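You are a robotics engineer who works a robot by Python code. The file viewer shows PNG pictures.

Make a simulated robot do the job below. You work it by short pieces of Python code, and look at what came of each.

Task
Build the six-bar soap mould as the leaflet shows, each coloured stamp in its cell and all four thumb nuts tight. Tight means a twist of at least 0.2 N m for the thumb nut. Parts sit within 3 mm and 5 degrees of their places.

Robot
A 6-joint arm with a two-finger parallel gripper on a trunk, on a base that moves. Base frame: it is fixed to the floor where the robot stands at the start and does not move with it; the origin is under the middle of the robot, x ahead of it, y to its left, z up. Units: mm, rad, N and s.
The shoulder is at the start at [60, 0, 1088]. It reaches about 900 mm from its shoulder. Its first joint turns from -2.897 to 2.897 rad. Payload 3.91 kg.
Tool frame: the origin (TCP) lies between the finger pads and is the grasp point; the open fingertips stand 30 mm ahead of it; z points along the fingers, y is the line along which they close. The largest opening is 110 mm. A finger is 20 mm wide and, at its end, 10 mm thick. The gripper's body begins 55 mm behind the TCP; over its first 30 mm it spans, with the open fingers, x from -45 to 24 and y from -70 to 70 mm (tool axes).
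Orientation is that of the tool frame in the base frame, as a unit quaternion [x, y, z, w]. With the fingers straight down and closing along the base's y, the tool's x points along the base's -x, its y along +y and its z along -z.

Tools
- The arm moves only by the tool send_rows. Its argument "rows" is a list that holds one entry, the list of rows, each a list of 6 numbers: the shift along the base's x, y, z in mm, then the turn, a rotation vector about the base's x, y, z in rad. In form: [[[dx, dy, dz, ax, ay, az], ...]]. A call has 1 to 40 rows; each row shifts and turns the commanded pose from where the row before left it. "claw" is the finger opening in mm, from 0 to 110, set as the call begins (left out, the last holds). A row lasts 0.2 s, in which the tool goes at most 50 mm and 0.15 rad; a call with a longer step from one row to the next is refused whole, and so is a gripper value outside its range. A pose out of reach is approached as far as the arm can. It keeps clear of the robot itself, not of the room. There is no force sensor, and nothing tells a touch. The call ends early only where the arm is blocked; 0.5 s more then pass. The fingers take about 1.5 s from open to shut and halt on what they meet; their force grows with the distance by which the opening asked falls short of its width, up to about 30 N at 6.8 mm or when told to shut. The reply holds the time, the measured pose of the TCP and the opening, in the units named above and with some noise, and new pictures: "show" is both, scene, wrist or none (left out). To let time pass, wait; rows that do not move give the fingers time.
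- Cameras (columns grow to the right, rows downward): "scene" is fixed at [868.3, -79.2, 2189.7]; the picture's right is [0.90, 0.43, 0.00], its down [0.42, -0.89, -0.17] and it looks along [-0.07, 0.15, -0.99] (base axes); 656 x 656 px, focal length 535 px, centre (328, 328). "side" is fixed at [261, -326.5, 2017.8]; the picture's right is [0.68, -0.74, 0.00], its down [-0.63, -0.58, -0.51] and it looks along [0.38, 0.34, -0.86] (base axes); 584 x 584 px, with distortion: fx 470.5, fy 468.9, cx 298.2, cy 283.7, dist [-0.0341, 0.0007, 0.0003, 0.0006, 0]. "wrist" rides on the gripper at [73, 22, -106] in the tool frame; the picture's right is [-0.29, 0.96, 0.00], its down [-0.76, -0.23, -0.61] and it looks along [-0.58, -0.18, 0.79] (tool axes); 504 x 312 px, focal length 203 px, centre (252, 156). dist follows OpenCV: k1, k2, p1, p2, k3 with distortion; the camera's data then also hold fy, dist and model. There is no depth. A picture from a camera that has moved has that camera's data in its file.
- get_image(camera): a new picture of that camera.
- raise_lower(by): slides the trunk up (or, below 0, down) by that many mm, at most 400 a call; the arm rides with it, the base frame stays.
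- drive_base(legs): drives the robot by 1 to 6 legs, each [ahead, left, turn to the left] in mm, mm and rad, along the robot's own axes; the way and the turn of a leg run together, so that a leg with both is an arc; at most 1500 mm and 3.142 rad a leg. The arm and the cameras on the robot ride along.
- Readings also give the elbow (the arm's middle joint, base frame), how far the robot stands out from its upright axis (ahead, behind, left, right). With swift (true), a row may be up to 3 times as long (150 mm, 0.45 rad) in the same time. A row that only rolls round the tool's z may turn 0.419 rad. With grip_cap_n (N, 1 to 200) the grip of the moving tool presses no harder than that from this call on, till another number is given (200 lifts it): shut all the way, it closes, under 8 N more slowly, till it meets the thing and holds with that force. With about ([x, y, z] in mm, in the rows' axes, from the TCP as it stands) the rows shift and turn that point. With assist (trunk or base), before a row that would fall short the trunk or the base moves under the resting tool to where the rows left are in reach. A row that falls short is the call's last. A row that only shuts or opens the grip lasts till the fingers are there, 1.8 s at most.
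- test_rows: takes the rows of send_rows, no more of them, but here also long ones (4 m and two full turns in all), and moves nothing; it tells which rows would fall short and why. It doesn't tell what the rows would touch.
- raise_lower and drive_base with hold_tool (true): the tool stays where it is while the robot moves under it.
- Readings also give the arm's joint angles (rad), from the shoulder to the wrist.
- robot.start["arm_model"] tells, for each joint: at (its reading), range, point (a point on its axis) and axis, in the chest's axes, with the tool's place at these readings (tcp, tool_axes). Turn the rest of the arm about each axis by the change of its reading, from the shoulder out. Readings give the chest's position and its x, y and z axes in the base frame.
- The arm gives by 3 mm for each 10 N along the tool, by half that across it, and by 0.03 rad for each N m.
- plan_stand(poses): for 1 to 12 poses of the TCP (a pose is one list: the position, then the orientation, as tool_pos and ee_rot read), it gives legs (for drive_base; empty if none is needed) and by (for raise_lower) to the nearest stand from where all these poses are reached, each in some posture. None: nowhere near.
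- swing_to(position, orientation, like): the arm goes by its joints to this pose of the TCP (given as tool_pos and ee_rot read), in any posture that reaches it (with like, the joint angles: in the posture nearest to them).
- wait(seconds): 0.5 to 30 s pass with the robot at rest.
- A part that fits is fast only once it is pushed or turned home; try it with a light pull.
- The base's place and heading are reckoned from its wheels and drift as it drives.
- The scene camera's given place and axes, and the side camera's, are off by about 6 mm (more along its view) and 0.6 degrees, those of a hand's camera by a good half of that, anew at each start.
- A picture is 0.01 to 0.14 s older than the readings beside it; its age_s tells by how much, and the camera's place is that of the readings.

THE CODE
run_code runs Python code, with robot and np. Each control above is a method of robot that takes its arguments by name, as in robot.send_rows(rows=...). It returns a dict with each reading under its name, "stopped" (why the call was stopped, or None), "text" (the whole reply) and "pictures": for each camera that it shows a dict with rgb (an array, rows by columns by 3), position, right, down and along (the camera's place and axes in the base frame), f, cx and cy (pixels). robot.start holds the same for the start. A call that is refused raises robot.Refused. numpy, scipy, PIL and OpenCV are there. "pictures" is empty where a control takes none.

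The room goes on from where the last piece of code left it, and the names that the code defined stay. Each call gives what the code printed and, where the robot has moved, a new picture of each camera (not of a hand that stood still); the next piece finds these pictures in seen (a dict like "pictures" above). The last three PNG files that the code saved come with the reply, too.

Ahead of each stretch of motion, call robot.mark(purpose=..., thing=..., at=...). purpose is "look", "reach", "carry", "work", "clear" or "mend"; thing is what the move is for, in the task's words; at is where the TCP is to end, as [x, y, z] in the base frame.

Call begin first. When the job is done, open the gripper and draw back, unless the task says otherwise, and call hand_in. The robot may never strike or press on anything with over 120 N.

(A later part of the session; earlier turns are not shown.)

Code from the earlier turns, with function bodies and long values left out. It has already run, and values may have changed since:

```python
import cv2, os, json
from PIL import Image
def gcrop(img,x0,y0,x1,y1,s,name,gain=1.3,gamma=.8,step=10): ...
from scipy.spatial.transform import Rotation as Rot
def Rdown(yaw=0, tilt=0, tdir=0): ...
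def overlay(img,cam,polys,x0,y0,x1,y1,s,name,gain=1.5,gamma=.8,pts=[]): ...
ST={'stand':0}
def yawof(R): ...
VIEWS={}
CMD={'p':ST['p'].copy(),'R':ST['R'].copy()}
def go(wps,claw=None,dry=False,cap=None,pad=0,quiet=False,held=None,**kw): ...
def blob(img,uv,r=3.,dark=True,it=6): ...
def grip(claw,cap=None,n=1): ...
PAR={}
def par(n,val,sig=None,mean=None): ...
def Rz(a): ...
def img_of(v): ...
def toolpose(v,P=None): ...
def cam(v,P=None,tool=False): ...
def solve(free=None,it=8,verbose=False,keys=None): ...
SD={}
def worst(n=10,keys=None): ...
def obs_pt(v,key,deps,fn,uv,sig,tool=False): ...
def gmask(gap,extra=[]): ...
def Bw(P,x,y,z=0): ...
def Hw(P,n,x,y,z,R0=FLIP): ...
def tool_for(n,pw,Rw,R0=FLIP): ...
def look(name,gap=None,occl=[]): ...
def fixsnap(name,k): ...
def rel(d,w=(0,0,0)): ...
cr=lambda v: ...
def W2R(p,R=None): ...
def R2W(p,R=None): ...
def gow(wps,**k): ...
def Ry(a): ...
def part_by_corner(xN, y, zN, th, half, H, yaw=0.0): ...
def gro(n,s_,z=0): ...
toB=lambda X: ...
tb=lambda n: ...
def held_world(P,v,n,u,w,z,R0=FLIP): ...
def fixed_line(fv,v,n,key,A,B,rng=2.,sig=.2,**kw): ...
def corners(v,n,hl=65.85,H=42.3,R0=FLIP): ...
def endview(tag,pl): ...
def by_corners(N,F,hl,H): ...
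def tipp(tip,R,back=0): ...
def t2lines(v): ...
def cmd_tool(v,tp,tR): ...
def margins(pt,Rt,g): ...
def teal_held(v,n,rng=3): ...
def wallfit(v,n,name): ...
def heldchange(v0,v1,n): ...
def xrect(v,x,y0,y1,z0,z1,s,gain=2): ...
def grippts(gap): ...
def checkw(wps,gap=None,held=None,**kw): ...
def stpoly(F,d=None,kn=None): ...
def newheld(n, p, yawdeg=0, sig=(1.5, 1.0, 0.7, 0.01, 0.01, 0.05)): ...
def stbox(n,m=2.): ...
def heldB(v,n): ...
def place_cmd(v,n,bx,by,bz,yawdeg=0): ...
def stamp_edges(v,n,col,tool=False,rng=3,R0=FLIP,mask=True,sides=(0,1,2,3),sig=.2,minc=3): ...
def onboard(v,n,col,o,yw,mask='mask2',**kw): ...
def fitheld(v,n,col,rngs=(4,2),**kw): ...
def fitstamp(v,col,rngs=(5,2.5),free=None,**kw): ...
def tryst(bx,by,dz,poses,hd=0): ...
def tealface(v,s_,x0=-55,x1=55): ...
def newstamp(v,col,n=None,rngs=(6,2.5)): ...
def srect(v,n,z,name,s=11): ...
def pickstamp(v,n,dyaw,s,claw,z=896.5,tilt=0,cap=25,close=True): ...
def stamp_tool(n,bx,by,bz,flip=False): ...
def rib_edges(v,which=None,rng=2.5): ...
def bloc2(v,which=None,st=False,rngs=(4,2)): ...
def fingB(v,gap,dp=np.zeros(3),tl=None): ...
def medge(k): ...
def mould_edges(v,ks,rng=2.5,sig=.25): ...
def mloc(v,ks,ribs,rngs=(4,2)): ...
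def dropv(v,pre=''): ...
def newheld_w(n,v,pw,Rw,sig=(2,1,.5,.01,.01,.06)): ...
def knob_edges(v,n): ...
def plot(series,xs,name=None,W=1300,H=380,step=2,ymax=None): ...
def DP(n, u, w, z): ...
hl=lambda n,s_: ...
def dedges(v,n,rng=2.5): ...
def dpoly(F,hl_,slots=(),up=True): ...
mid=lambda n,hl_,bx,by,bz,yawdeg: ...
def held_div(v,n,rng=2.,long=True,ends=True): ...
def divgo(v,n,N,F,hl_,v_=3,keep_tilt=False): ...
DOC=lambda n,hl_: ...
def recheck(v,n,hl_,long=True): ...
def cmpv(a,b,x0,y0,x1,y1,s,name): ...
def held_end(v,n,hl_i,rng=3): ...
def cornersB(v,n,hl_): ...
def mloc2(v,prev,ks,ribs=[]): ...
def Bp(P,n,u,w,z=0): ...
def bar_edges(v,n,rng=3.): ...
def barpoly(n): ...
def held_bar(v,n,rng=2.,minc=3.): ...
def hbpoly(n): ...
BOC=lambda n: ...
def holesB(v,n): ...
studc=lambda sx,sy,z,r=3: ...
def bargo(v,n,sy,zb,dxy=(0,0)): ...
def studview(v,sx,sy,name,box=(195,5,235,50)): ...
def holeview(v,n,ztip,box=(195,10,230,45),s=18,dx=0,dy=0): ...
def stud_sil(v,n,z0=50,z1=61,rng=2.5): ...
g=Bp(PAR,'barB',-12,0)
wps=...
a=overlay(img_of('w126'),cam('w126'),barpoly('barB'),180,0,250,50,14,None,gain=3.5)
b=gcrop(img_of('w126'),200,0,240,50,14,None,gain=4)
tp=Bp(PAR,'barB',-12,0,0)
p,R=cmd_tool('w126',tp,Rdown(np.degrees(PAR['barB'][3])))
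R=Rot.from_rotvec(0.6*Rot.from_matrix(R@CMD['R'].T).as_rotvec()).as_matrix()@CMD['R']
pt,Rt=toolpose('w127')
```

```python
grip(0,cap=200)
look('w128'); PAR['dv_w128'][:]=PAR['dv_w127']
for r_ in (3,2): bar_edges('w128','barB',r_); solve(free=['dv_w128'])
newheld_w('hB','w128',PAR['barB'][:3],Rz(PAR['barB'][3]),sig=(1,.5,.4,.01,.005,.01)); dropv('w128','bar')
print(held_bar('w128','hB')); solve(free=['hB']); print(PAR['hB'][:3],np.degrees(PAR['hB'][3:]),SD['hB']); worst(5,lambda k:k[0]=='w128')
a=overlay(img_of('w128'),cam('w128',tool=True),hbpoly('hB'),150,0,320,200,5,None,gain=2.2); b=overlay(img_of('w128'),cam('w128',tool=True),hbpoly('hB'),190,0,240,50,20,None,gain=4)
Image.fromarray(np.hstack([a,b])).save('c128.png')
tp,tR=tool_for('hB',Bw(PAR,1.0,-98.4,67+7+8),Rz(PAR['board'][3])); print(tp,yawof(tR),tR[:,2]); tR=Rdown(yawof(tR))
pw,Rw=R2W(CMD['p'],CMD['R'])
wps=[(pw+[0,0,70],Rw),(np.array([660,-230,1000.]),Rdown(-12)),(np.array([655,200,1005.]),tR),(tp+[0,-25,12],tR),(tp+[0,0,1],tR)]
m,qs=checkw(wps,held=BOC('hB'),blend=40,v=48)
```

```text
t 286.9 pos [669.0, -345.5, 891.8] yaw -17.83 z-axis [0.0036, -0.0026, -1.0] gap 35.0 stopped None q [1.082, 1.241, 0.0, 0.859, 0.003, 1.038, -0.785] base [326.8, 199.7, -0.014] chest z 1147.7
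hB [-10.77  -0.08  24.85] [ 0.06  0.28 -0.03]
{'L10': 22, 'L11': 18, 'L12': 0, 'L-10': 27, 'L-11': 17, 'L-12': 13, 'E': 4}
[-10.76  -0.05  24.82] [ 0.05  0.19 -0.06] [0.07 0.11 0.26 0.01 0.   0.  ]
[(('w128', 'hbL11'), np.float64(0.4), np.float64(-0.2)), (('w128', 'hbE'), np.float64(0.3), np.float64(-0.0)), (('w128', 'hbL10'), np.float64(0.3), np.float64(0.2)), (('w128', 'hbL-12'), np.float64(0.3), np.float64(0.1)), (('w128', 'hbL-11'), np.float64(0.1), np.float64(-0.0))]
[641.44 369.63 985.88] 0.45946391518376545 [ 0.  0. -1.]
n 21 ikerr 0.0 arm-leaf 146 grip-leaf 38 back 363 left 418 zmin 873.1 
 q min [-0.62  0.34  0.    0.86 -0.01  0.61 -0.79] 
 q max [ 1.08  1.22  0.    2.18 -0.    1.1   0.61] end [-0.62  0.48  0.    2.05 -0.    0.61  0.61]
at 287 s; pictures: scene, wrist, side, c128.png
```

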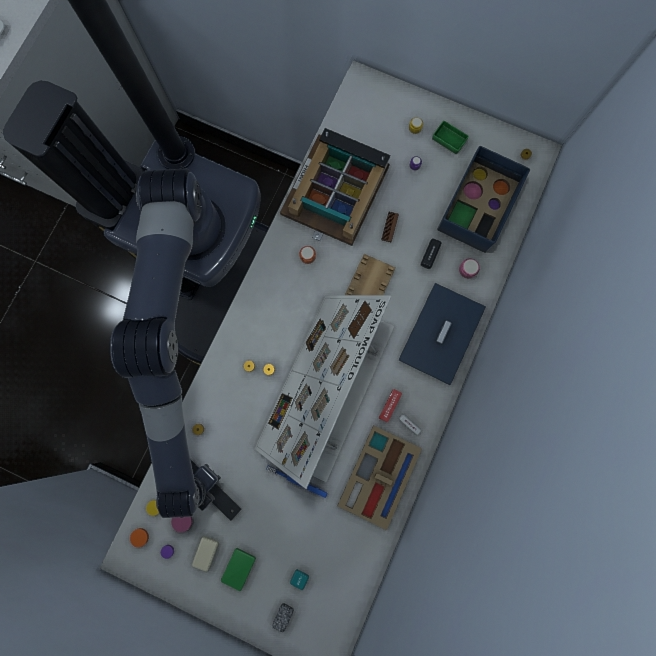

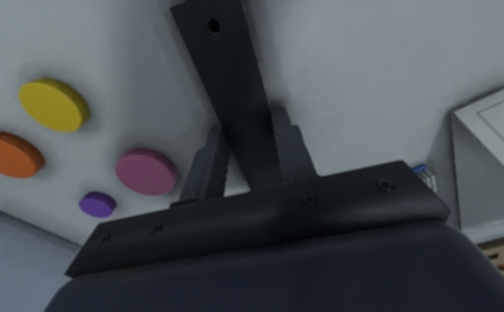

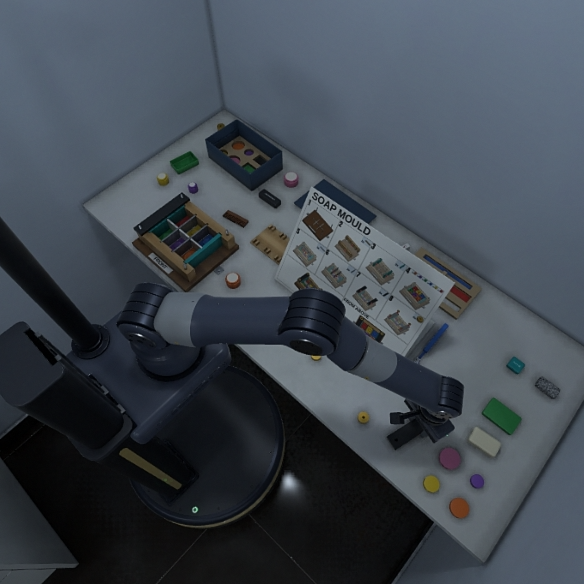

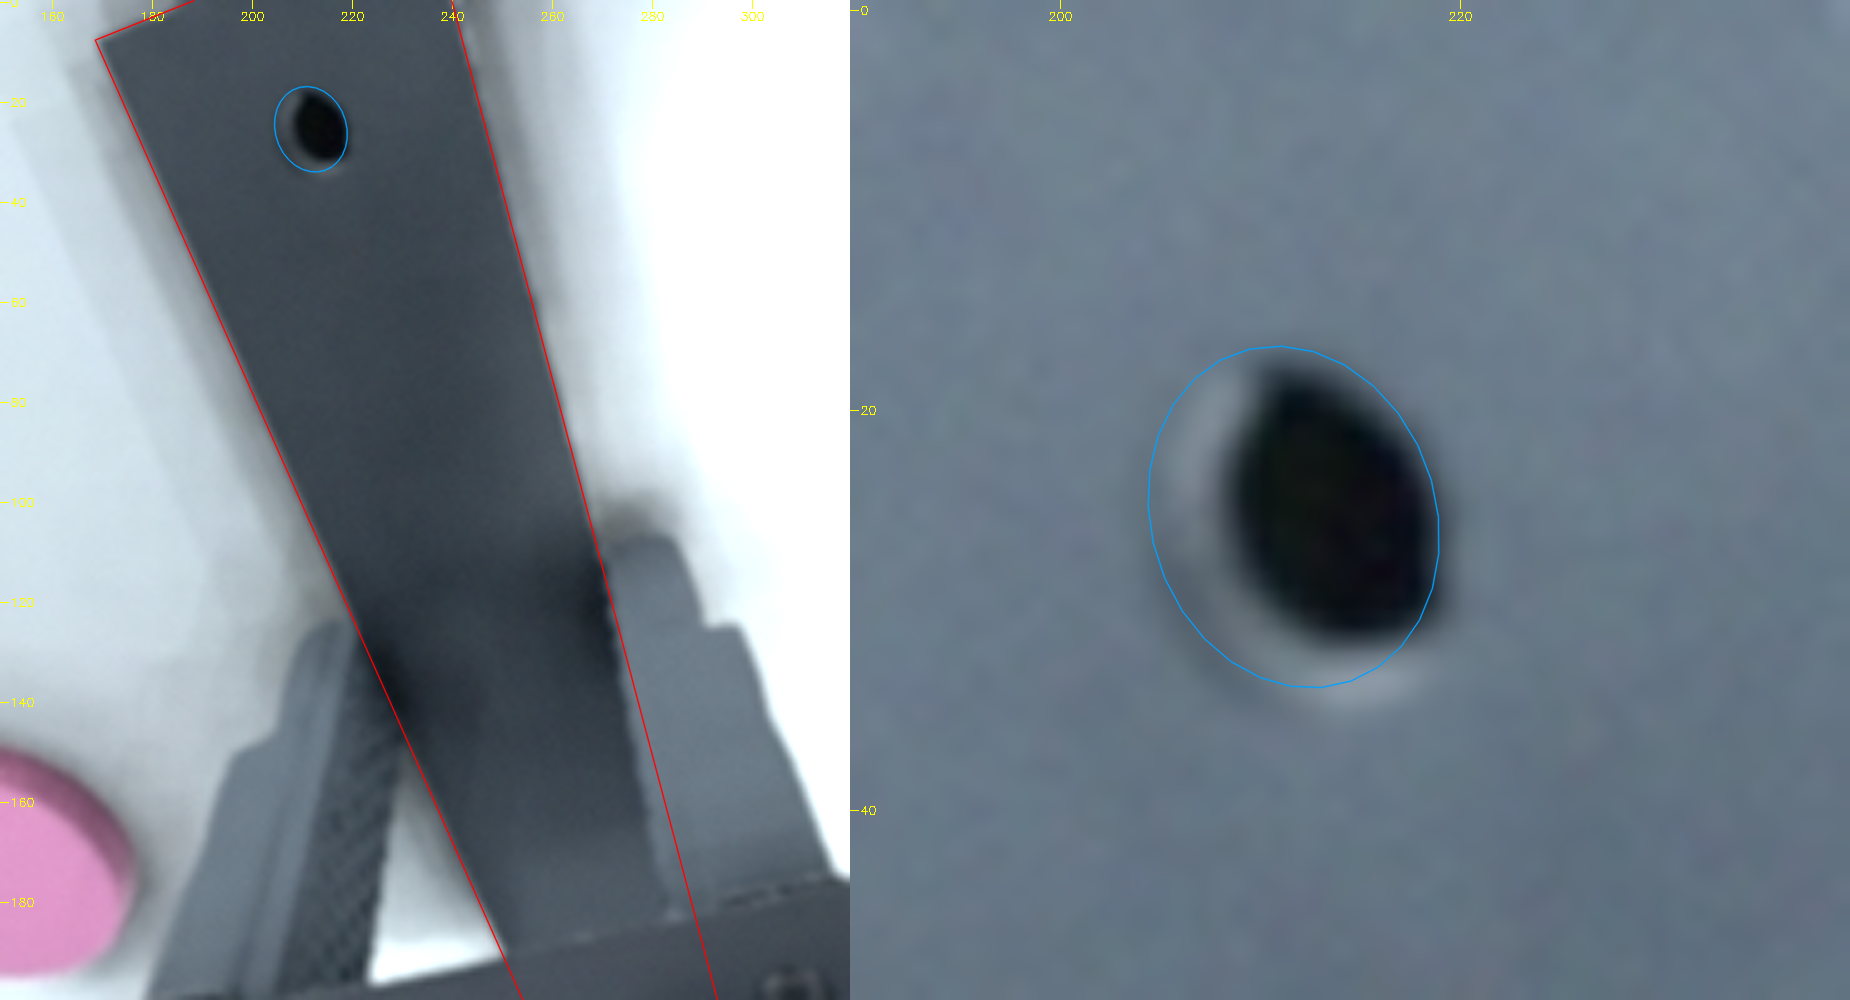

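```python
obs_pt('w128','hbh',['hB'],lambda P:Hw(P,'hB',-78,0,0),(212.5,26.4),.3,tool=True); solve(free=['hB']); print(PAR['hB'][:3],np.degrees(PAR['hB'][3:]))
wps=[(pw+[0,0,85],Rw),(np.array([652,-230,1012.]),Rdown(-12)),(np.array([655,200,1012.]),tR),(tp+[0,-25,12],tR),(tp+[0,0,1],tR)]
m,qs=checkw(wps,held=BOC('hB'),blend=40,v=48)
robot.mark(purpose='carry',thing='second black bar',at=list(W2R(tp+[0,0,-31])))
r=gow(wps,blend=40,v=46,vend=5)
look('w129',occl=[BOC('hB')]); PAR['dv_w129'][:]=[.5,-1,-1,0,0,.003]
mloc('w129',['Fi','Bi','Li'],[],(5,3,1.5)); holesB('w129','hB')
gcrop(img_of('w129'),150,0,504,230,4,'g129.png',gain=1.8,step=20); studview('w129',-1,-1,'o129.png')
```

```text
[-10.8   -0.05  24.83] [ 0.18  0.25 -0.04]
n 21 ikerr 0.0 arm-leaf 146 grip-leaf 41 back 363 left 418 zmin 873.0 
 q min [-0.62  0.32  0.    0.86 -0.01  0.61 -0.79] 
 q max [ 1.08  1.22  0.    2.17 -0.    1.13  0.61] end [-0.62  0.48  0.    2.05 -0.    0.61  0.61]
t 292.5 pos [644.0, 372.4, 987.3] yaw -0.34 z-axis [0.002, 0.006, -1.0] gap 35.0 stopped None q [-0.611, 0.476, 0.0, 2.058, 0.009, 0.6, 0.599] base [326.8, 199.7, -0.014] chest z 1148.0
  err [ 0.28 -0.07  0.42] [0.006, -0.002, 0.0001]
{'Fi': 26, 'Bi': 39, 'Li': 42} 0 [1.2026, -0.2215, -2.2814, -0.0025, -0.0012, 0.0022]
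[(('w129', 'mFi0'), np.float64(0.4), np.float64(-0.1)), (('w129', 'mLi0'), np.float64(0.4), np.float64(-0.3)), (('w129', 'mLi1'), np.float64(0.4), np.float64(0.3)), (('w129', 'mFi1'), np.float64(0.3), np.float64(-0.3))]
front hole [-76.26 -97.47  74.15] back hole [ 79.74 -97.44  74.17] (bottom side)
at 293 s; pictures: scene, wrist, side, g129.png, o129.png
```

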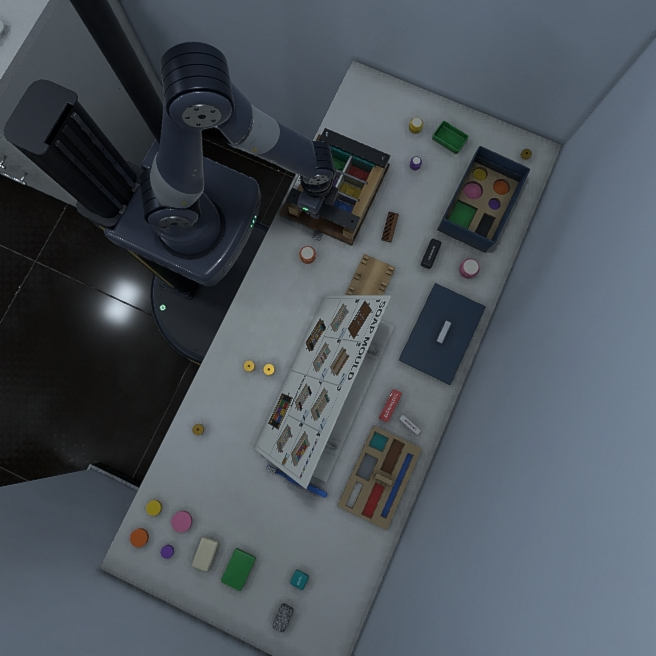

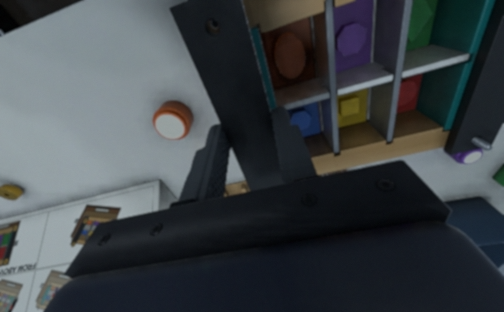

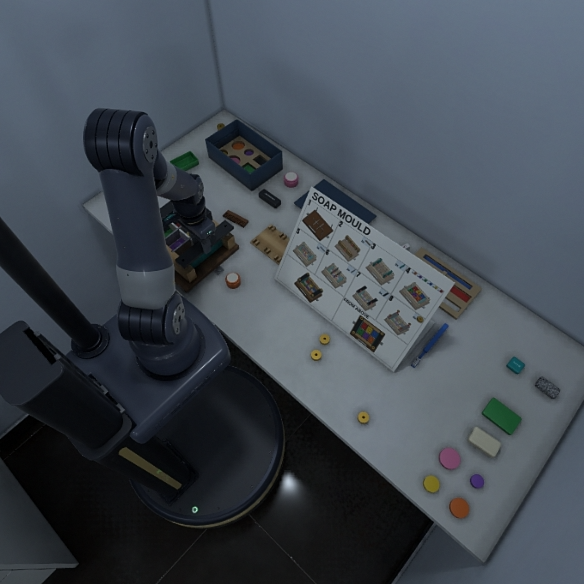

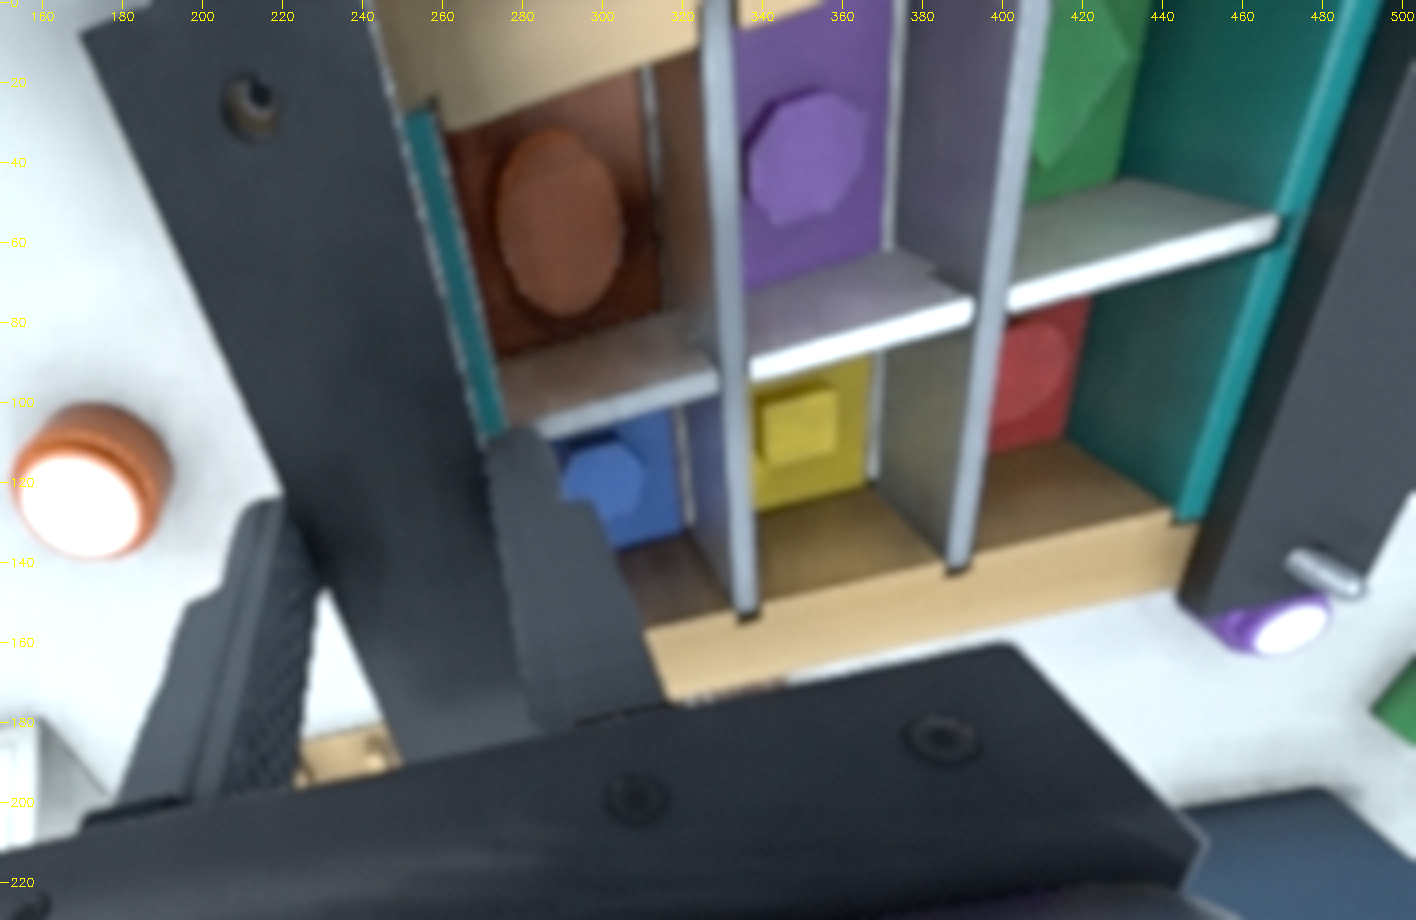

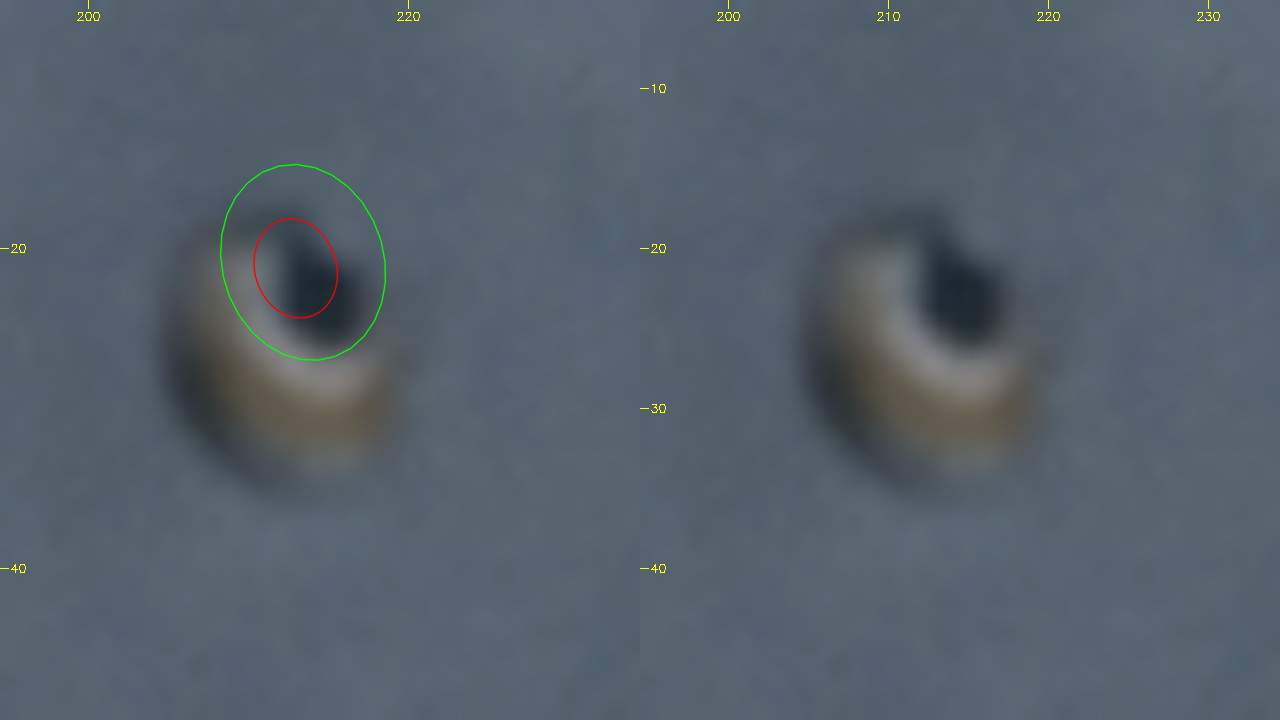

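```python
p,R=bargo('w129','hB',-1,67.5,dxy=(1.05,0.2))
r=go([(p,R)],v=4,vend=3)
look('w130',occl=[BOC('hB')]); mloc2('w130','w129',['Fi','Bi','Li']); F,K=holesB('w130','hB')
Image.fromarray(np.hstack([holeview('w129','hB',65-7-74.15),holeview('w130','hB',65-7-F[2])])).save('hv.png')
par('barL',np.r_[Bw(PAR,.6,97.7,50.5),PAR['board'][3]],[1,1,3,.005])
hl_,hw_,th=PAR['bard']
overlay(img_of('w130'),cam('w130'),barpoly('barL')+[[Bp(PAR,'barL',a,-hw_,42.2-50.5) for a in(-91,91)]],420,0,504,170,7,'o130.png',gain=2.5)
```

```text
front hole [-76.26 -97.47  74.15] back hole [ 79.74 -97.44  74.17] (bottom side)
move [-0.1  -0.74 -6.66] dyaw -0.0002
t 293.3 pos [644.8, 371.3, 979.0] yaw -0.34 z-axis [0.002, 0.006, -1.0] gap 35.0 stopped None q [-0.609, 0.496, 0.0, 2.061, 0.009, 0.578, 0.593] base [326.8, 199.6, -0.014] chest z 1148.0
  err [ 1.18 -0.43 -1.21] [0.006, -0.002, 0.0003]
{'Fi': 27, 'Bi': 40, 'Li': 44} 0 [0.2915, -0.2915, -1.9972, -0.0024, -0.0015, 0.0039]
[(('w130', 'mLi1'), np.float64(0.4), np.float64(0.4)), (('w130', 'mLi0'), np.float64(0.4), np.float64(-0.3)), (('w130', 'mFi0'), np.float64(0.3), np.float64(-0.2)), (('w130', 'mBi0'), np.float64(0.3), np.float64(0.2))]
front hole [-76.   -98.89  67.6 ] back hole [ 80.   -98.65  67.51] (bottom side)
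at 293 s; pictures: scene, wrist, side, hv.png, o130.png
```

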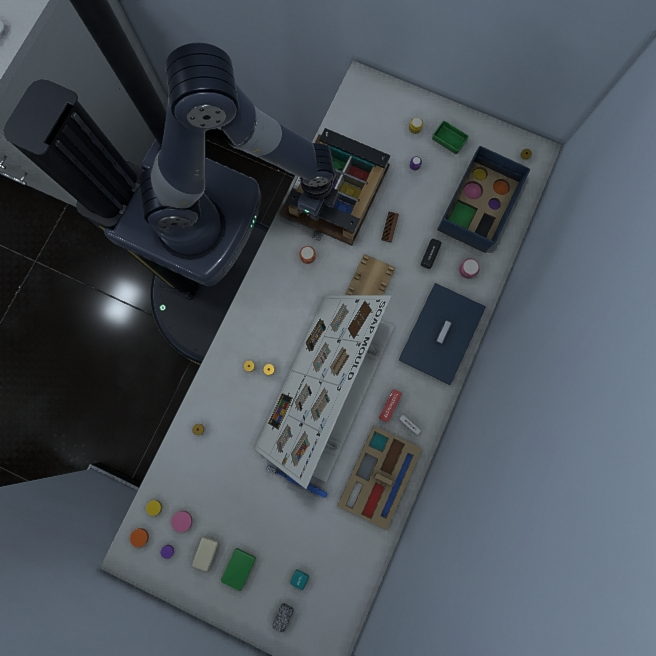

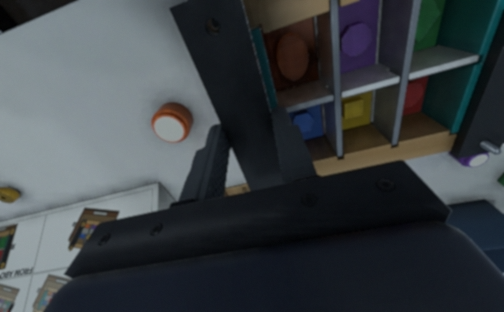

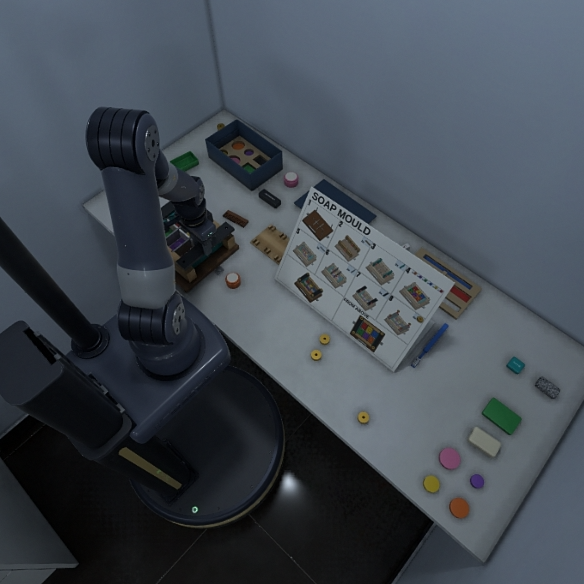

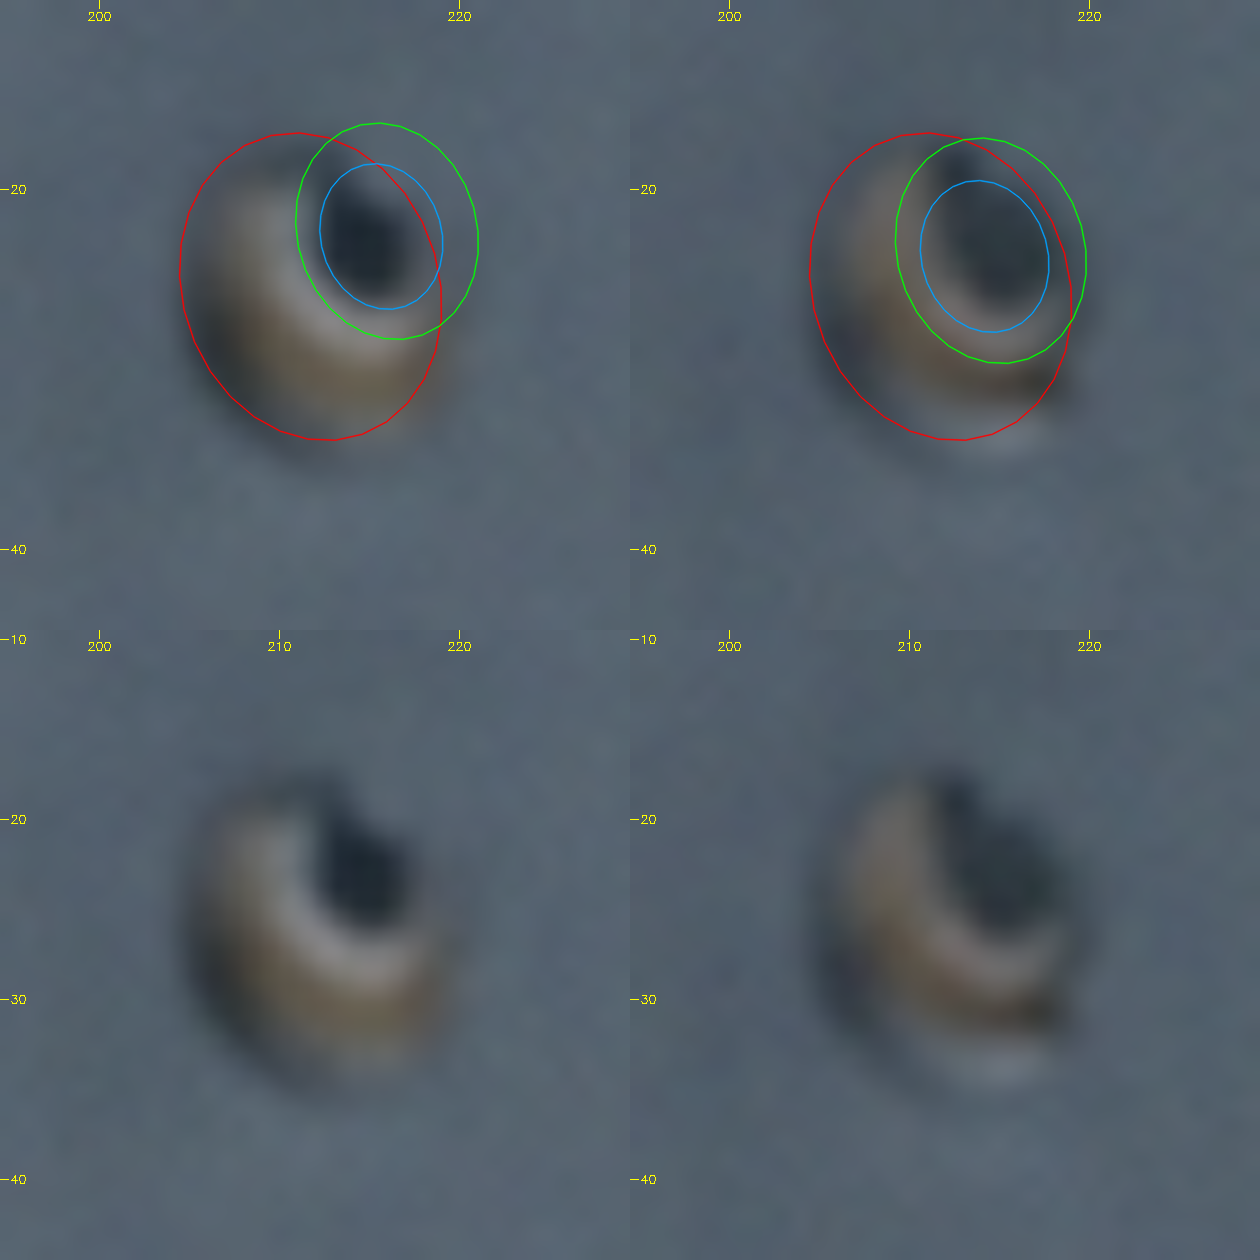

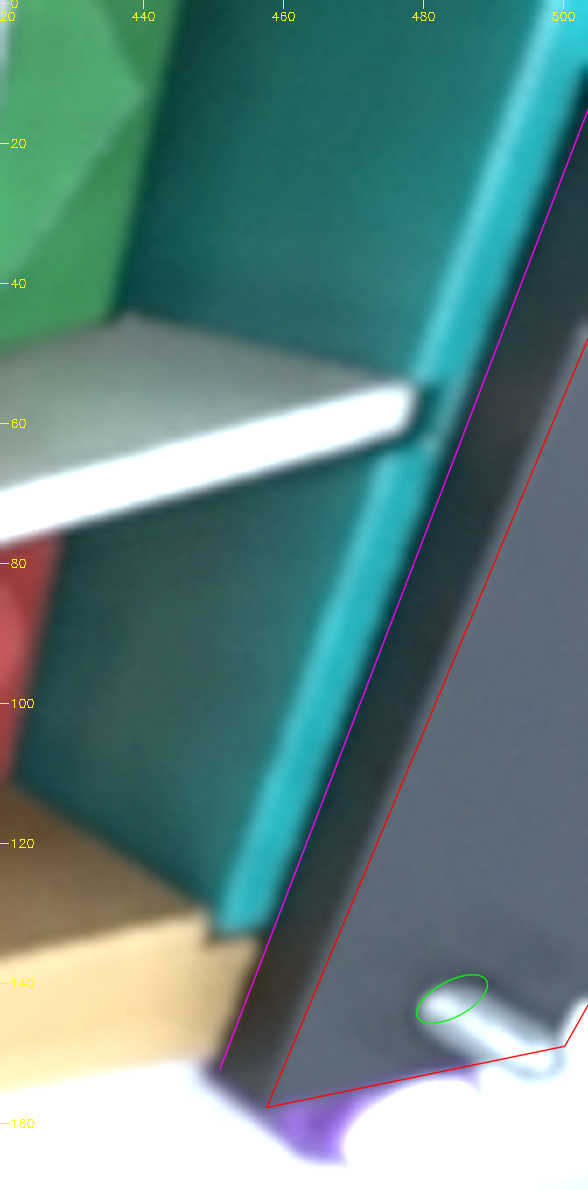

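```python
r=go([rel([-0.4,0.35,-2]),rel([-0.4,0.35,-11])],v=5,vend=3,blend=1)
look('w131',occl=[BOC('hB')]); mloc2('w131','w130',['Fi','Bi','Li']); F,K=holesB('w131','hB')
a=overlay(img_of('w131'),cam('w131',tool=True),hbpoly('hB'),150,0,320,210,6,None,gain=2.2)
Image.fromarray(np.hstack([a,holeview('w131','hB',65-7-F[2])])).save('hv.png')
```

```text
t 294.3 pos [642.3, 373.2, 968.1] yaw -0.34 z-axis [0.002, 0.006, -1.0] gap 35.0 stopped None q [-0.611, 0.529, 0.0, 2.066, 0.009, 0.538, 0.597] base [326.8, 199.6, -0.014] chest z 1148.0
  err [-0.92  1.12 -1.11] [0.006, -0.002, 0.0003]
{'Fi': 31, 'Bi': 42, 'Li': 34} 0 [1.4956, -0.4946, -1.7075, -0.0021, -0.0009, 0.0008]
[(('w131', 'mLi0'), np.float64(0.4), np.float64(-0.4)), (('w131', 'mFi0'), np.float64(0.3), np.float64(-0.1)), (('w131', 'mBi0'), np.float64(0.3), np.float64(0.2)), (('w131', 'mLi1'), np.float64(0.3), np.float64(0.2))]
front hole [-76.78 -98.53  56.34] back hole [ 79.22 -98.27  56.58] (bottom side)
at 294 s; pictures: scene, wrist, side, hv.png
```

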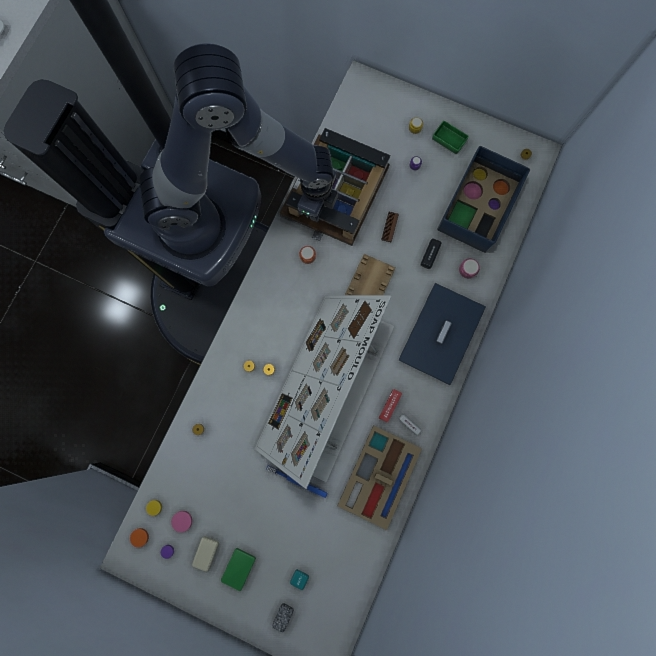

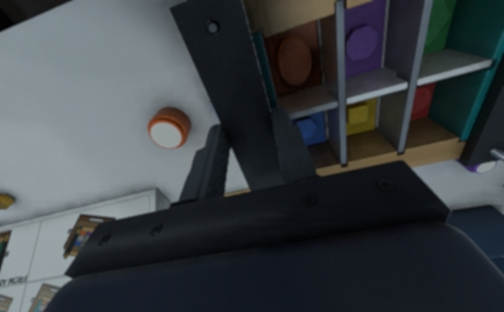

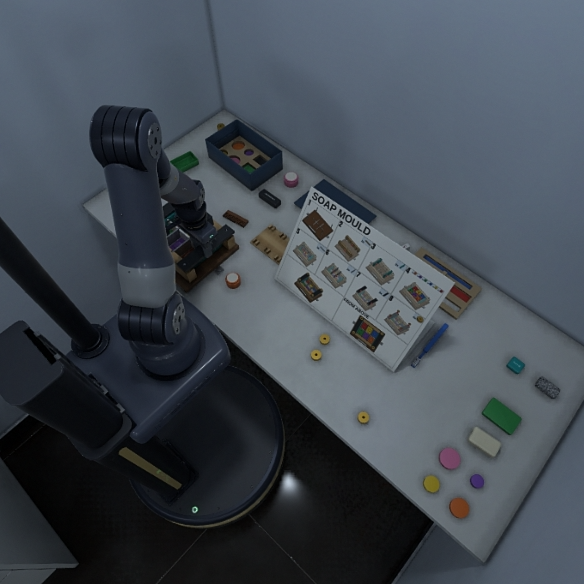

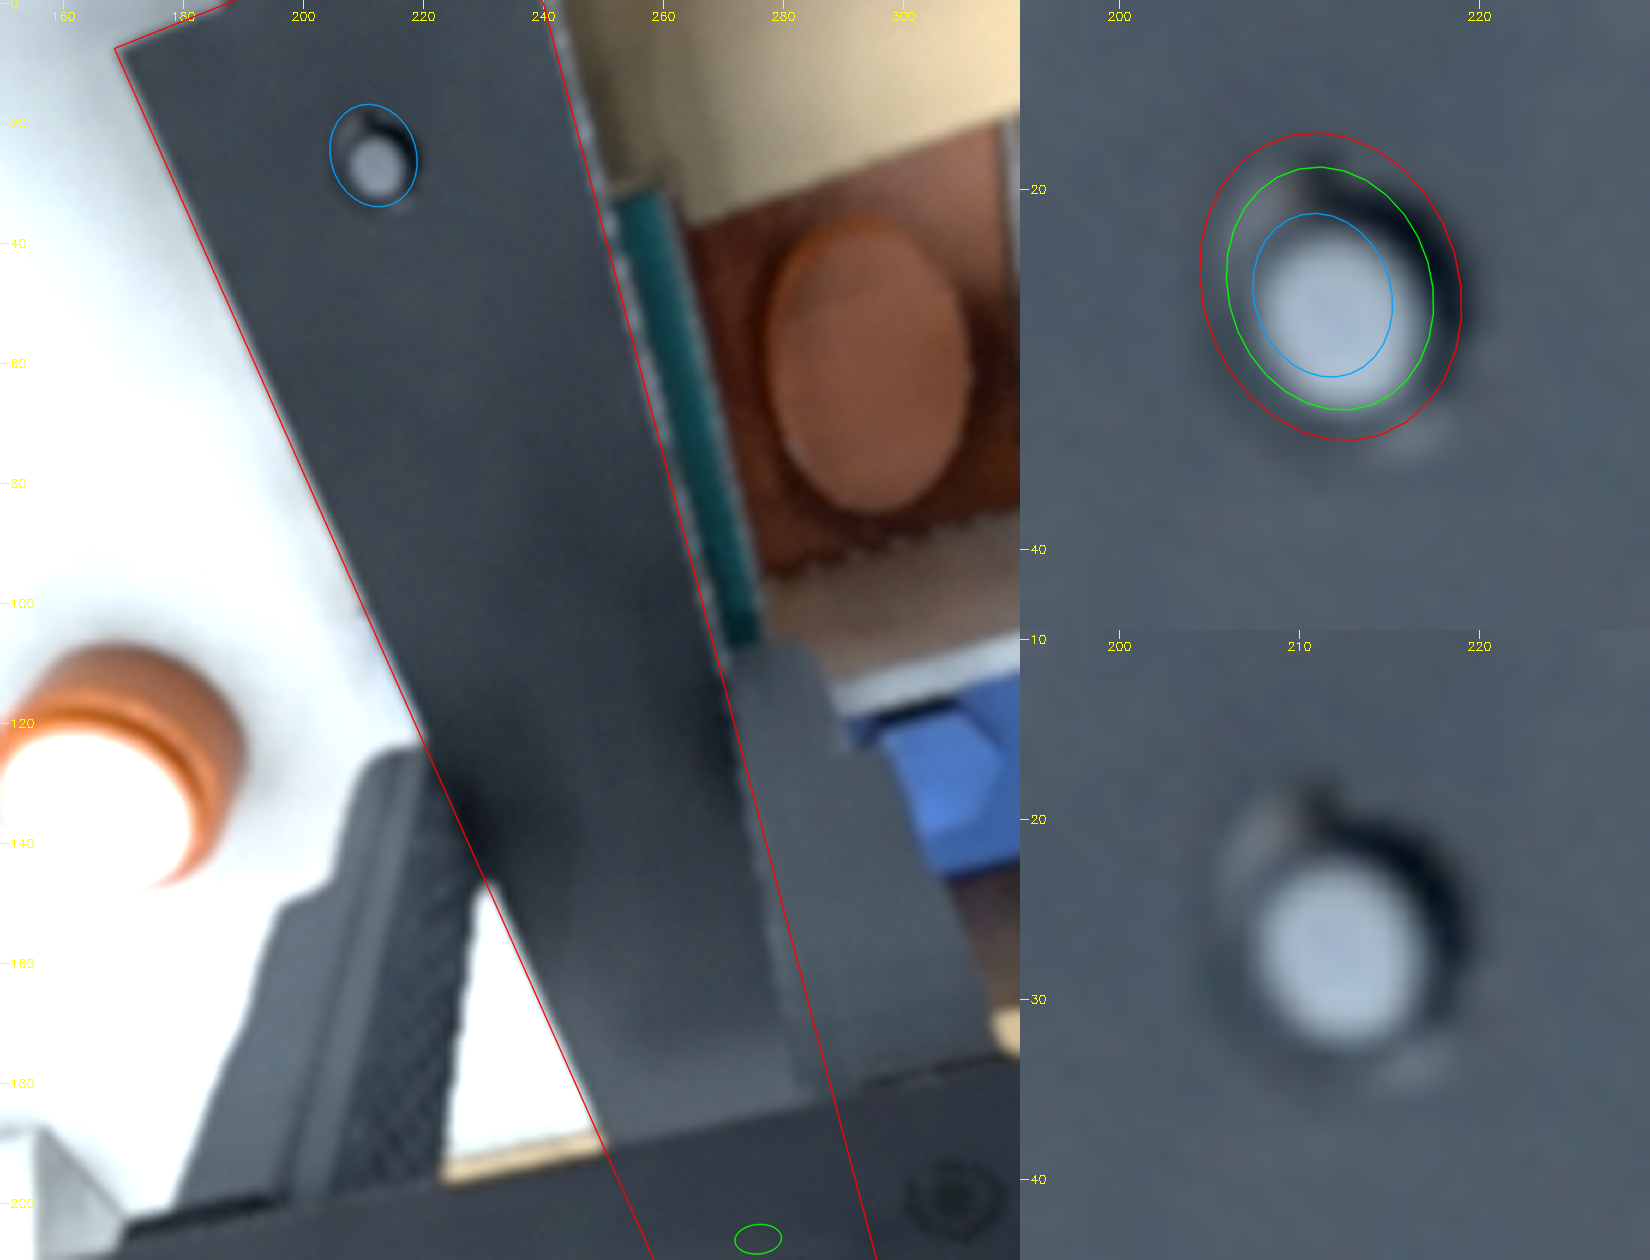

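```python
r=go([rel([0.35,0.15,-6.5])],v=4,vend=3); print(ST['r']['chest axes'])
if ST['p'][2]-CMD['p'][2]<1.5:
    r=go([rel([0,0,-6.6])],v=4,vend=2); print(ST['r']['chest axes'])
look('w132',occl=[BOC('hB')]); mloc2('w132','w131',['Fi','Bi','Li']); F,K=holesB('w132','hB')
a=overlay(img_of('w132'),cam('w132',tool=True),hbpoly('hB'),150,0,320,210,6,None,gain=2.2)
Image.fromarray(np.hstack([a,holeview('w132','hB',65-7-F[2])])).save('hv.png')
```

```text
t 295.0 pos [643.0, 372.1, 961.8] yaw -0.34 z-axis [0.002, 0.006, -1.0] gap 35.0 stopped None q [-0.611, 0.55, 0.0, 2.066, 0.009, 0.517, 0.597] base [326.8, 199.6, -0.014] chest z 1148.0
  err [-0.57 -0.13 -0.91] [0.006, -0.002, 0.0003]
[[0.9999, -0.0136, -0.0004], [0.0136, 0.9999, -0.0009], [0.0004, 0.0009, 1.0]]
t 295.9 pos [645.3, 372.1, 956.7] yaw -0.34 z-axis [0.002, 0.006, -1.0] gap 35.0 stopped None q [-0.611, 0.571, 0.0, 2.066, 0.01, 0.496, 0.595] base [326.8, 199.6, -0.014] chest z 1148.0
  err [ 1.73 -0.13  0.59] [0.006, -0.002, 0.0003]
[[0.9999, -0.0136, -0.0004], [0.0136, 0.9999, -0.0009], [0.0005, 0.0009, 1.0]]
{'Fi': 32, 'Bi': 20, 'Li': 24} 0 [0.6366, -0.0411, -1.2827, -0.0024, 0.0006, 0.0017]
[(('w132', 'mLi1'), np.float64(0.2), np.float64(0.0)), (('w132', 'mFi0'), np.float64(0.2), np.float64(-0.1)), (('w132', 'mBi2'), np.float64(0.2), np.float64(0.2)), (('w132', 'mFi1'), np.float64(0.2), np.float64(0.0))]
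front hole [-76.   -98.1   44.04] back hole [ 80.   -97.96  43.95] (bottom side)
at 296 s; pictures: scene, wrist, side, hv.png
```

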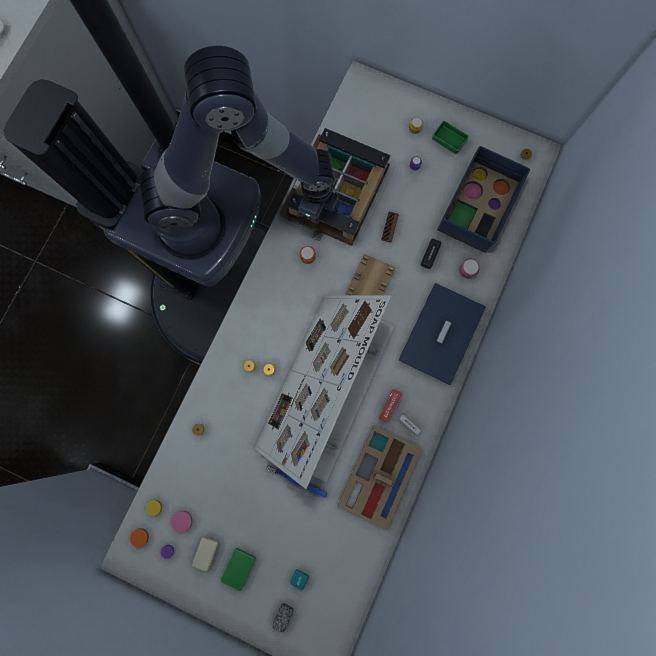

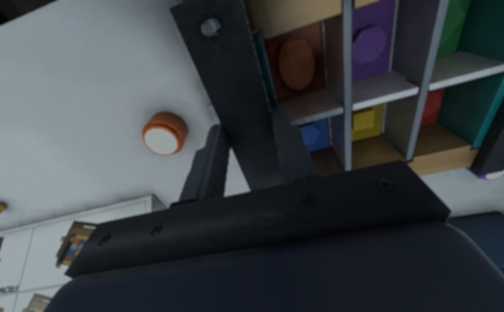

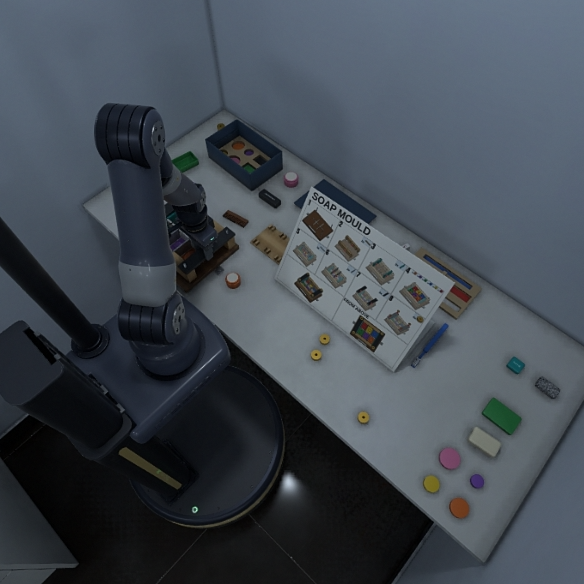

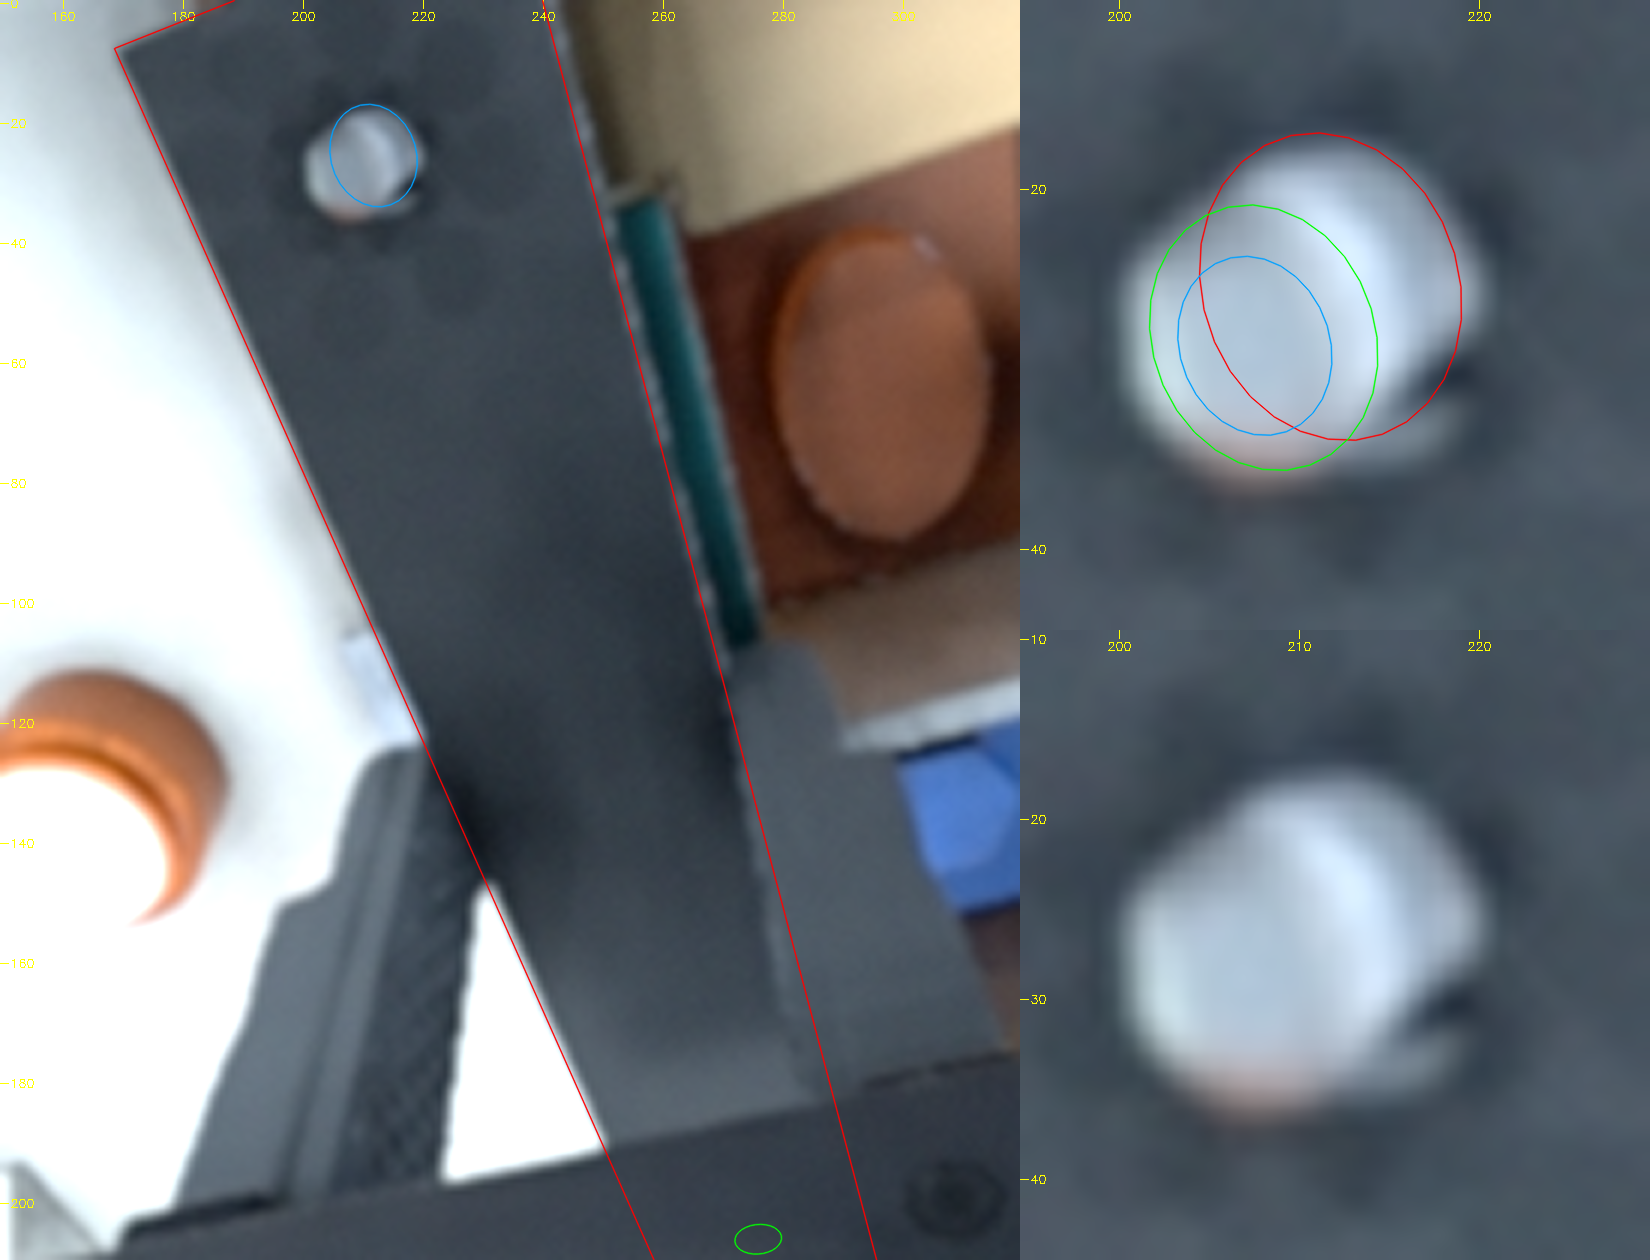

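```python
TL,TR,BL_,BR_=map(np.array,((889,200,1124.),(899,-218,1119.),(741,197,866.),(749,-219,858.)))
def leaf(v,u0=0,u1=1,w0=0,w1=1,W=1400):
    H=int(W*(w1-w0)*297/((u1-u0)*418)); U,Wv=np.meshgrid(np.linspace(u0,u1,W),np.linspace(w0,w1,H))
    Pw=(1-Wv)[...,None]*((1-U)[...,None]*TL+U[...,None]*TR)+Wv[...,None]*((1-U)[...,None]*BL_+U[...,None]*BR_)
    uv=cam(v).proj(Pw).astype(np.float32)-.5
    return np.clip(cv2.remap(img_of(v).astype(np.float32),uv[...,0],uv[...,1],cv2.INTER_CUBIC)*1.5,0,255).astype(np.uint8)
sc=[]
for v,w in VIEWS.items():
    if 'fixed' in w or 'dv_'+v not in PAR: continue
    c=cam(v); f=lambda U,Wv:(1-Wv)*((1-U)*TL+U*TR)+Wv*((1-U)*BL_+U*BR_)
    Q=np.array([f(a,b) for a,b in((.75,.4),(1,.4),(1,.7),(.75,.7))])
    if ((Q-c.p)@c.R[2]).min()<20: continue
    U=c.proj(Q)
    if (U>0).all() and (U[:,0]<504).all() and (U[:,1]<312).all() and not gmask(50)[int(U.mean(0)[1]),int(U.mean(0)[0])]: sc.append((cv2.contourArea(U.astype(np.float32)),v))
sc.sort(reverse=True); print(sc[:6])
Image.fromarray(leaf('D20')).save('lf1.png')
if sc: Image.fromarray(leaf(sc[0][1])).save('lf2.png')
nb=[]
for v,w in VIEWS.items():
    if 'fixed' in w or 'dv_'+v not in PAR: continue
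    c=cam(v)
    for n in('p_n1','p_n2','p_n3','p_n4'):
        d=(PAR[n]-c.p)@c.R[2]
        if d<30: continue
        u=c.proj(PAR[n])
        if 25<u[0]<480 and 25<u[1]<287 and not w.get('mask',gmask(50))[int(u[1]),int(u[0])]: nb.append((d,v,n,u))
nb.sort(key=lambda x:x[0]); ims=[]
for d,v,n,u in nb[:8]:
    print(round(d),v,n,u); x0=int(np.clip(u[0]-35,0,434)); y0=int(np.clip(u[1]-35,0,242)); ims.append(gcrop(img_of(v),x0,y0,x0+70,y0+70,6,None,gain=1.6,step=20))
Image.fromarray(np.vstack([np.hstack(ims[:4]),np.hstack(ims[4:])])).save('nuts.png')
```

```text
[(6188.877227652236, 'w2')]
137 w77 p_n3 [367.03 109.55]
180 w76 p_n3 [336.81  85.06]
199 w14 p_n3 [234.43  35.62]
242 w69 p_n1 [245.66 149.73]
249 w14 p_n1 [383.79 111.15]
280 w14 p_n2 [371.9  144.91]
325 w2 p_n1 [244.39  82.79]
353 w2 p_n2 [233.62 109.73]
at 296 s; pictures: lf1.png, lf2.png, nuts.png
```

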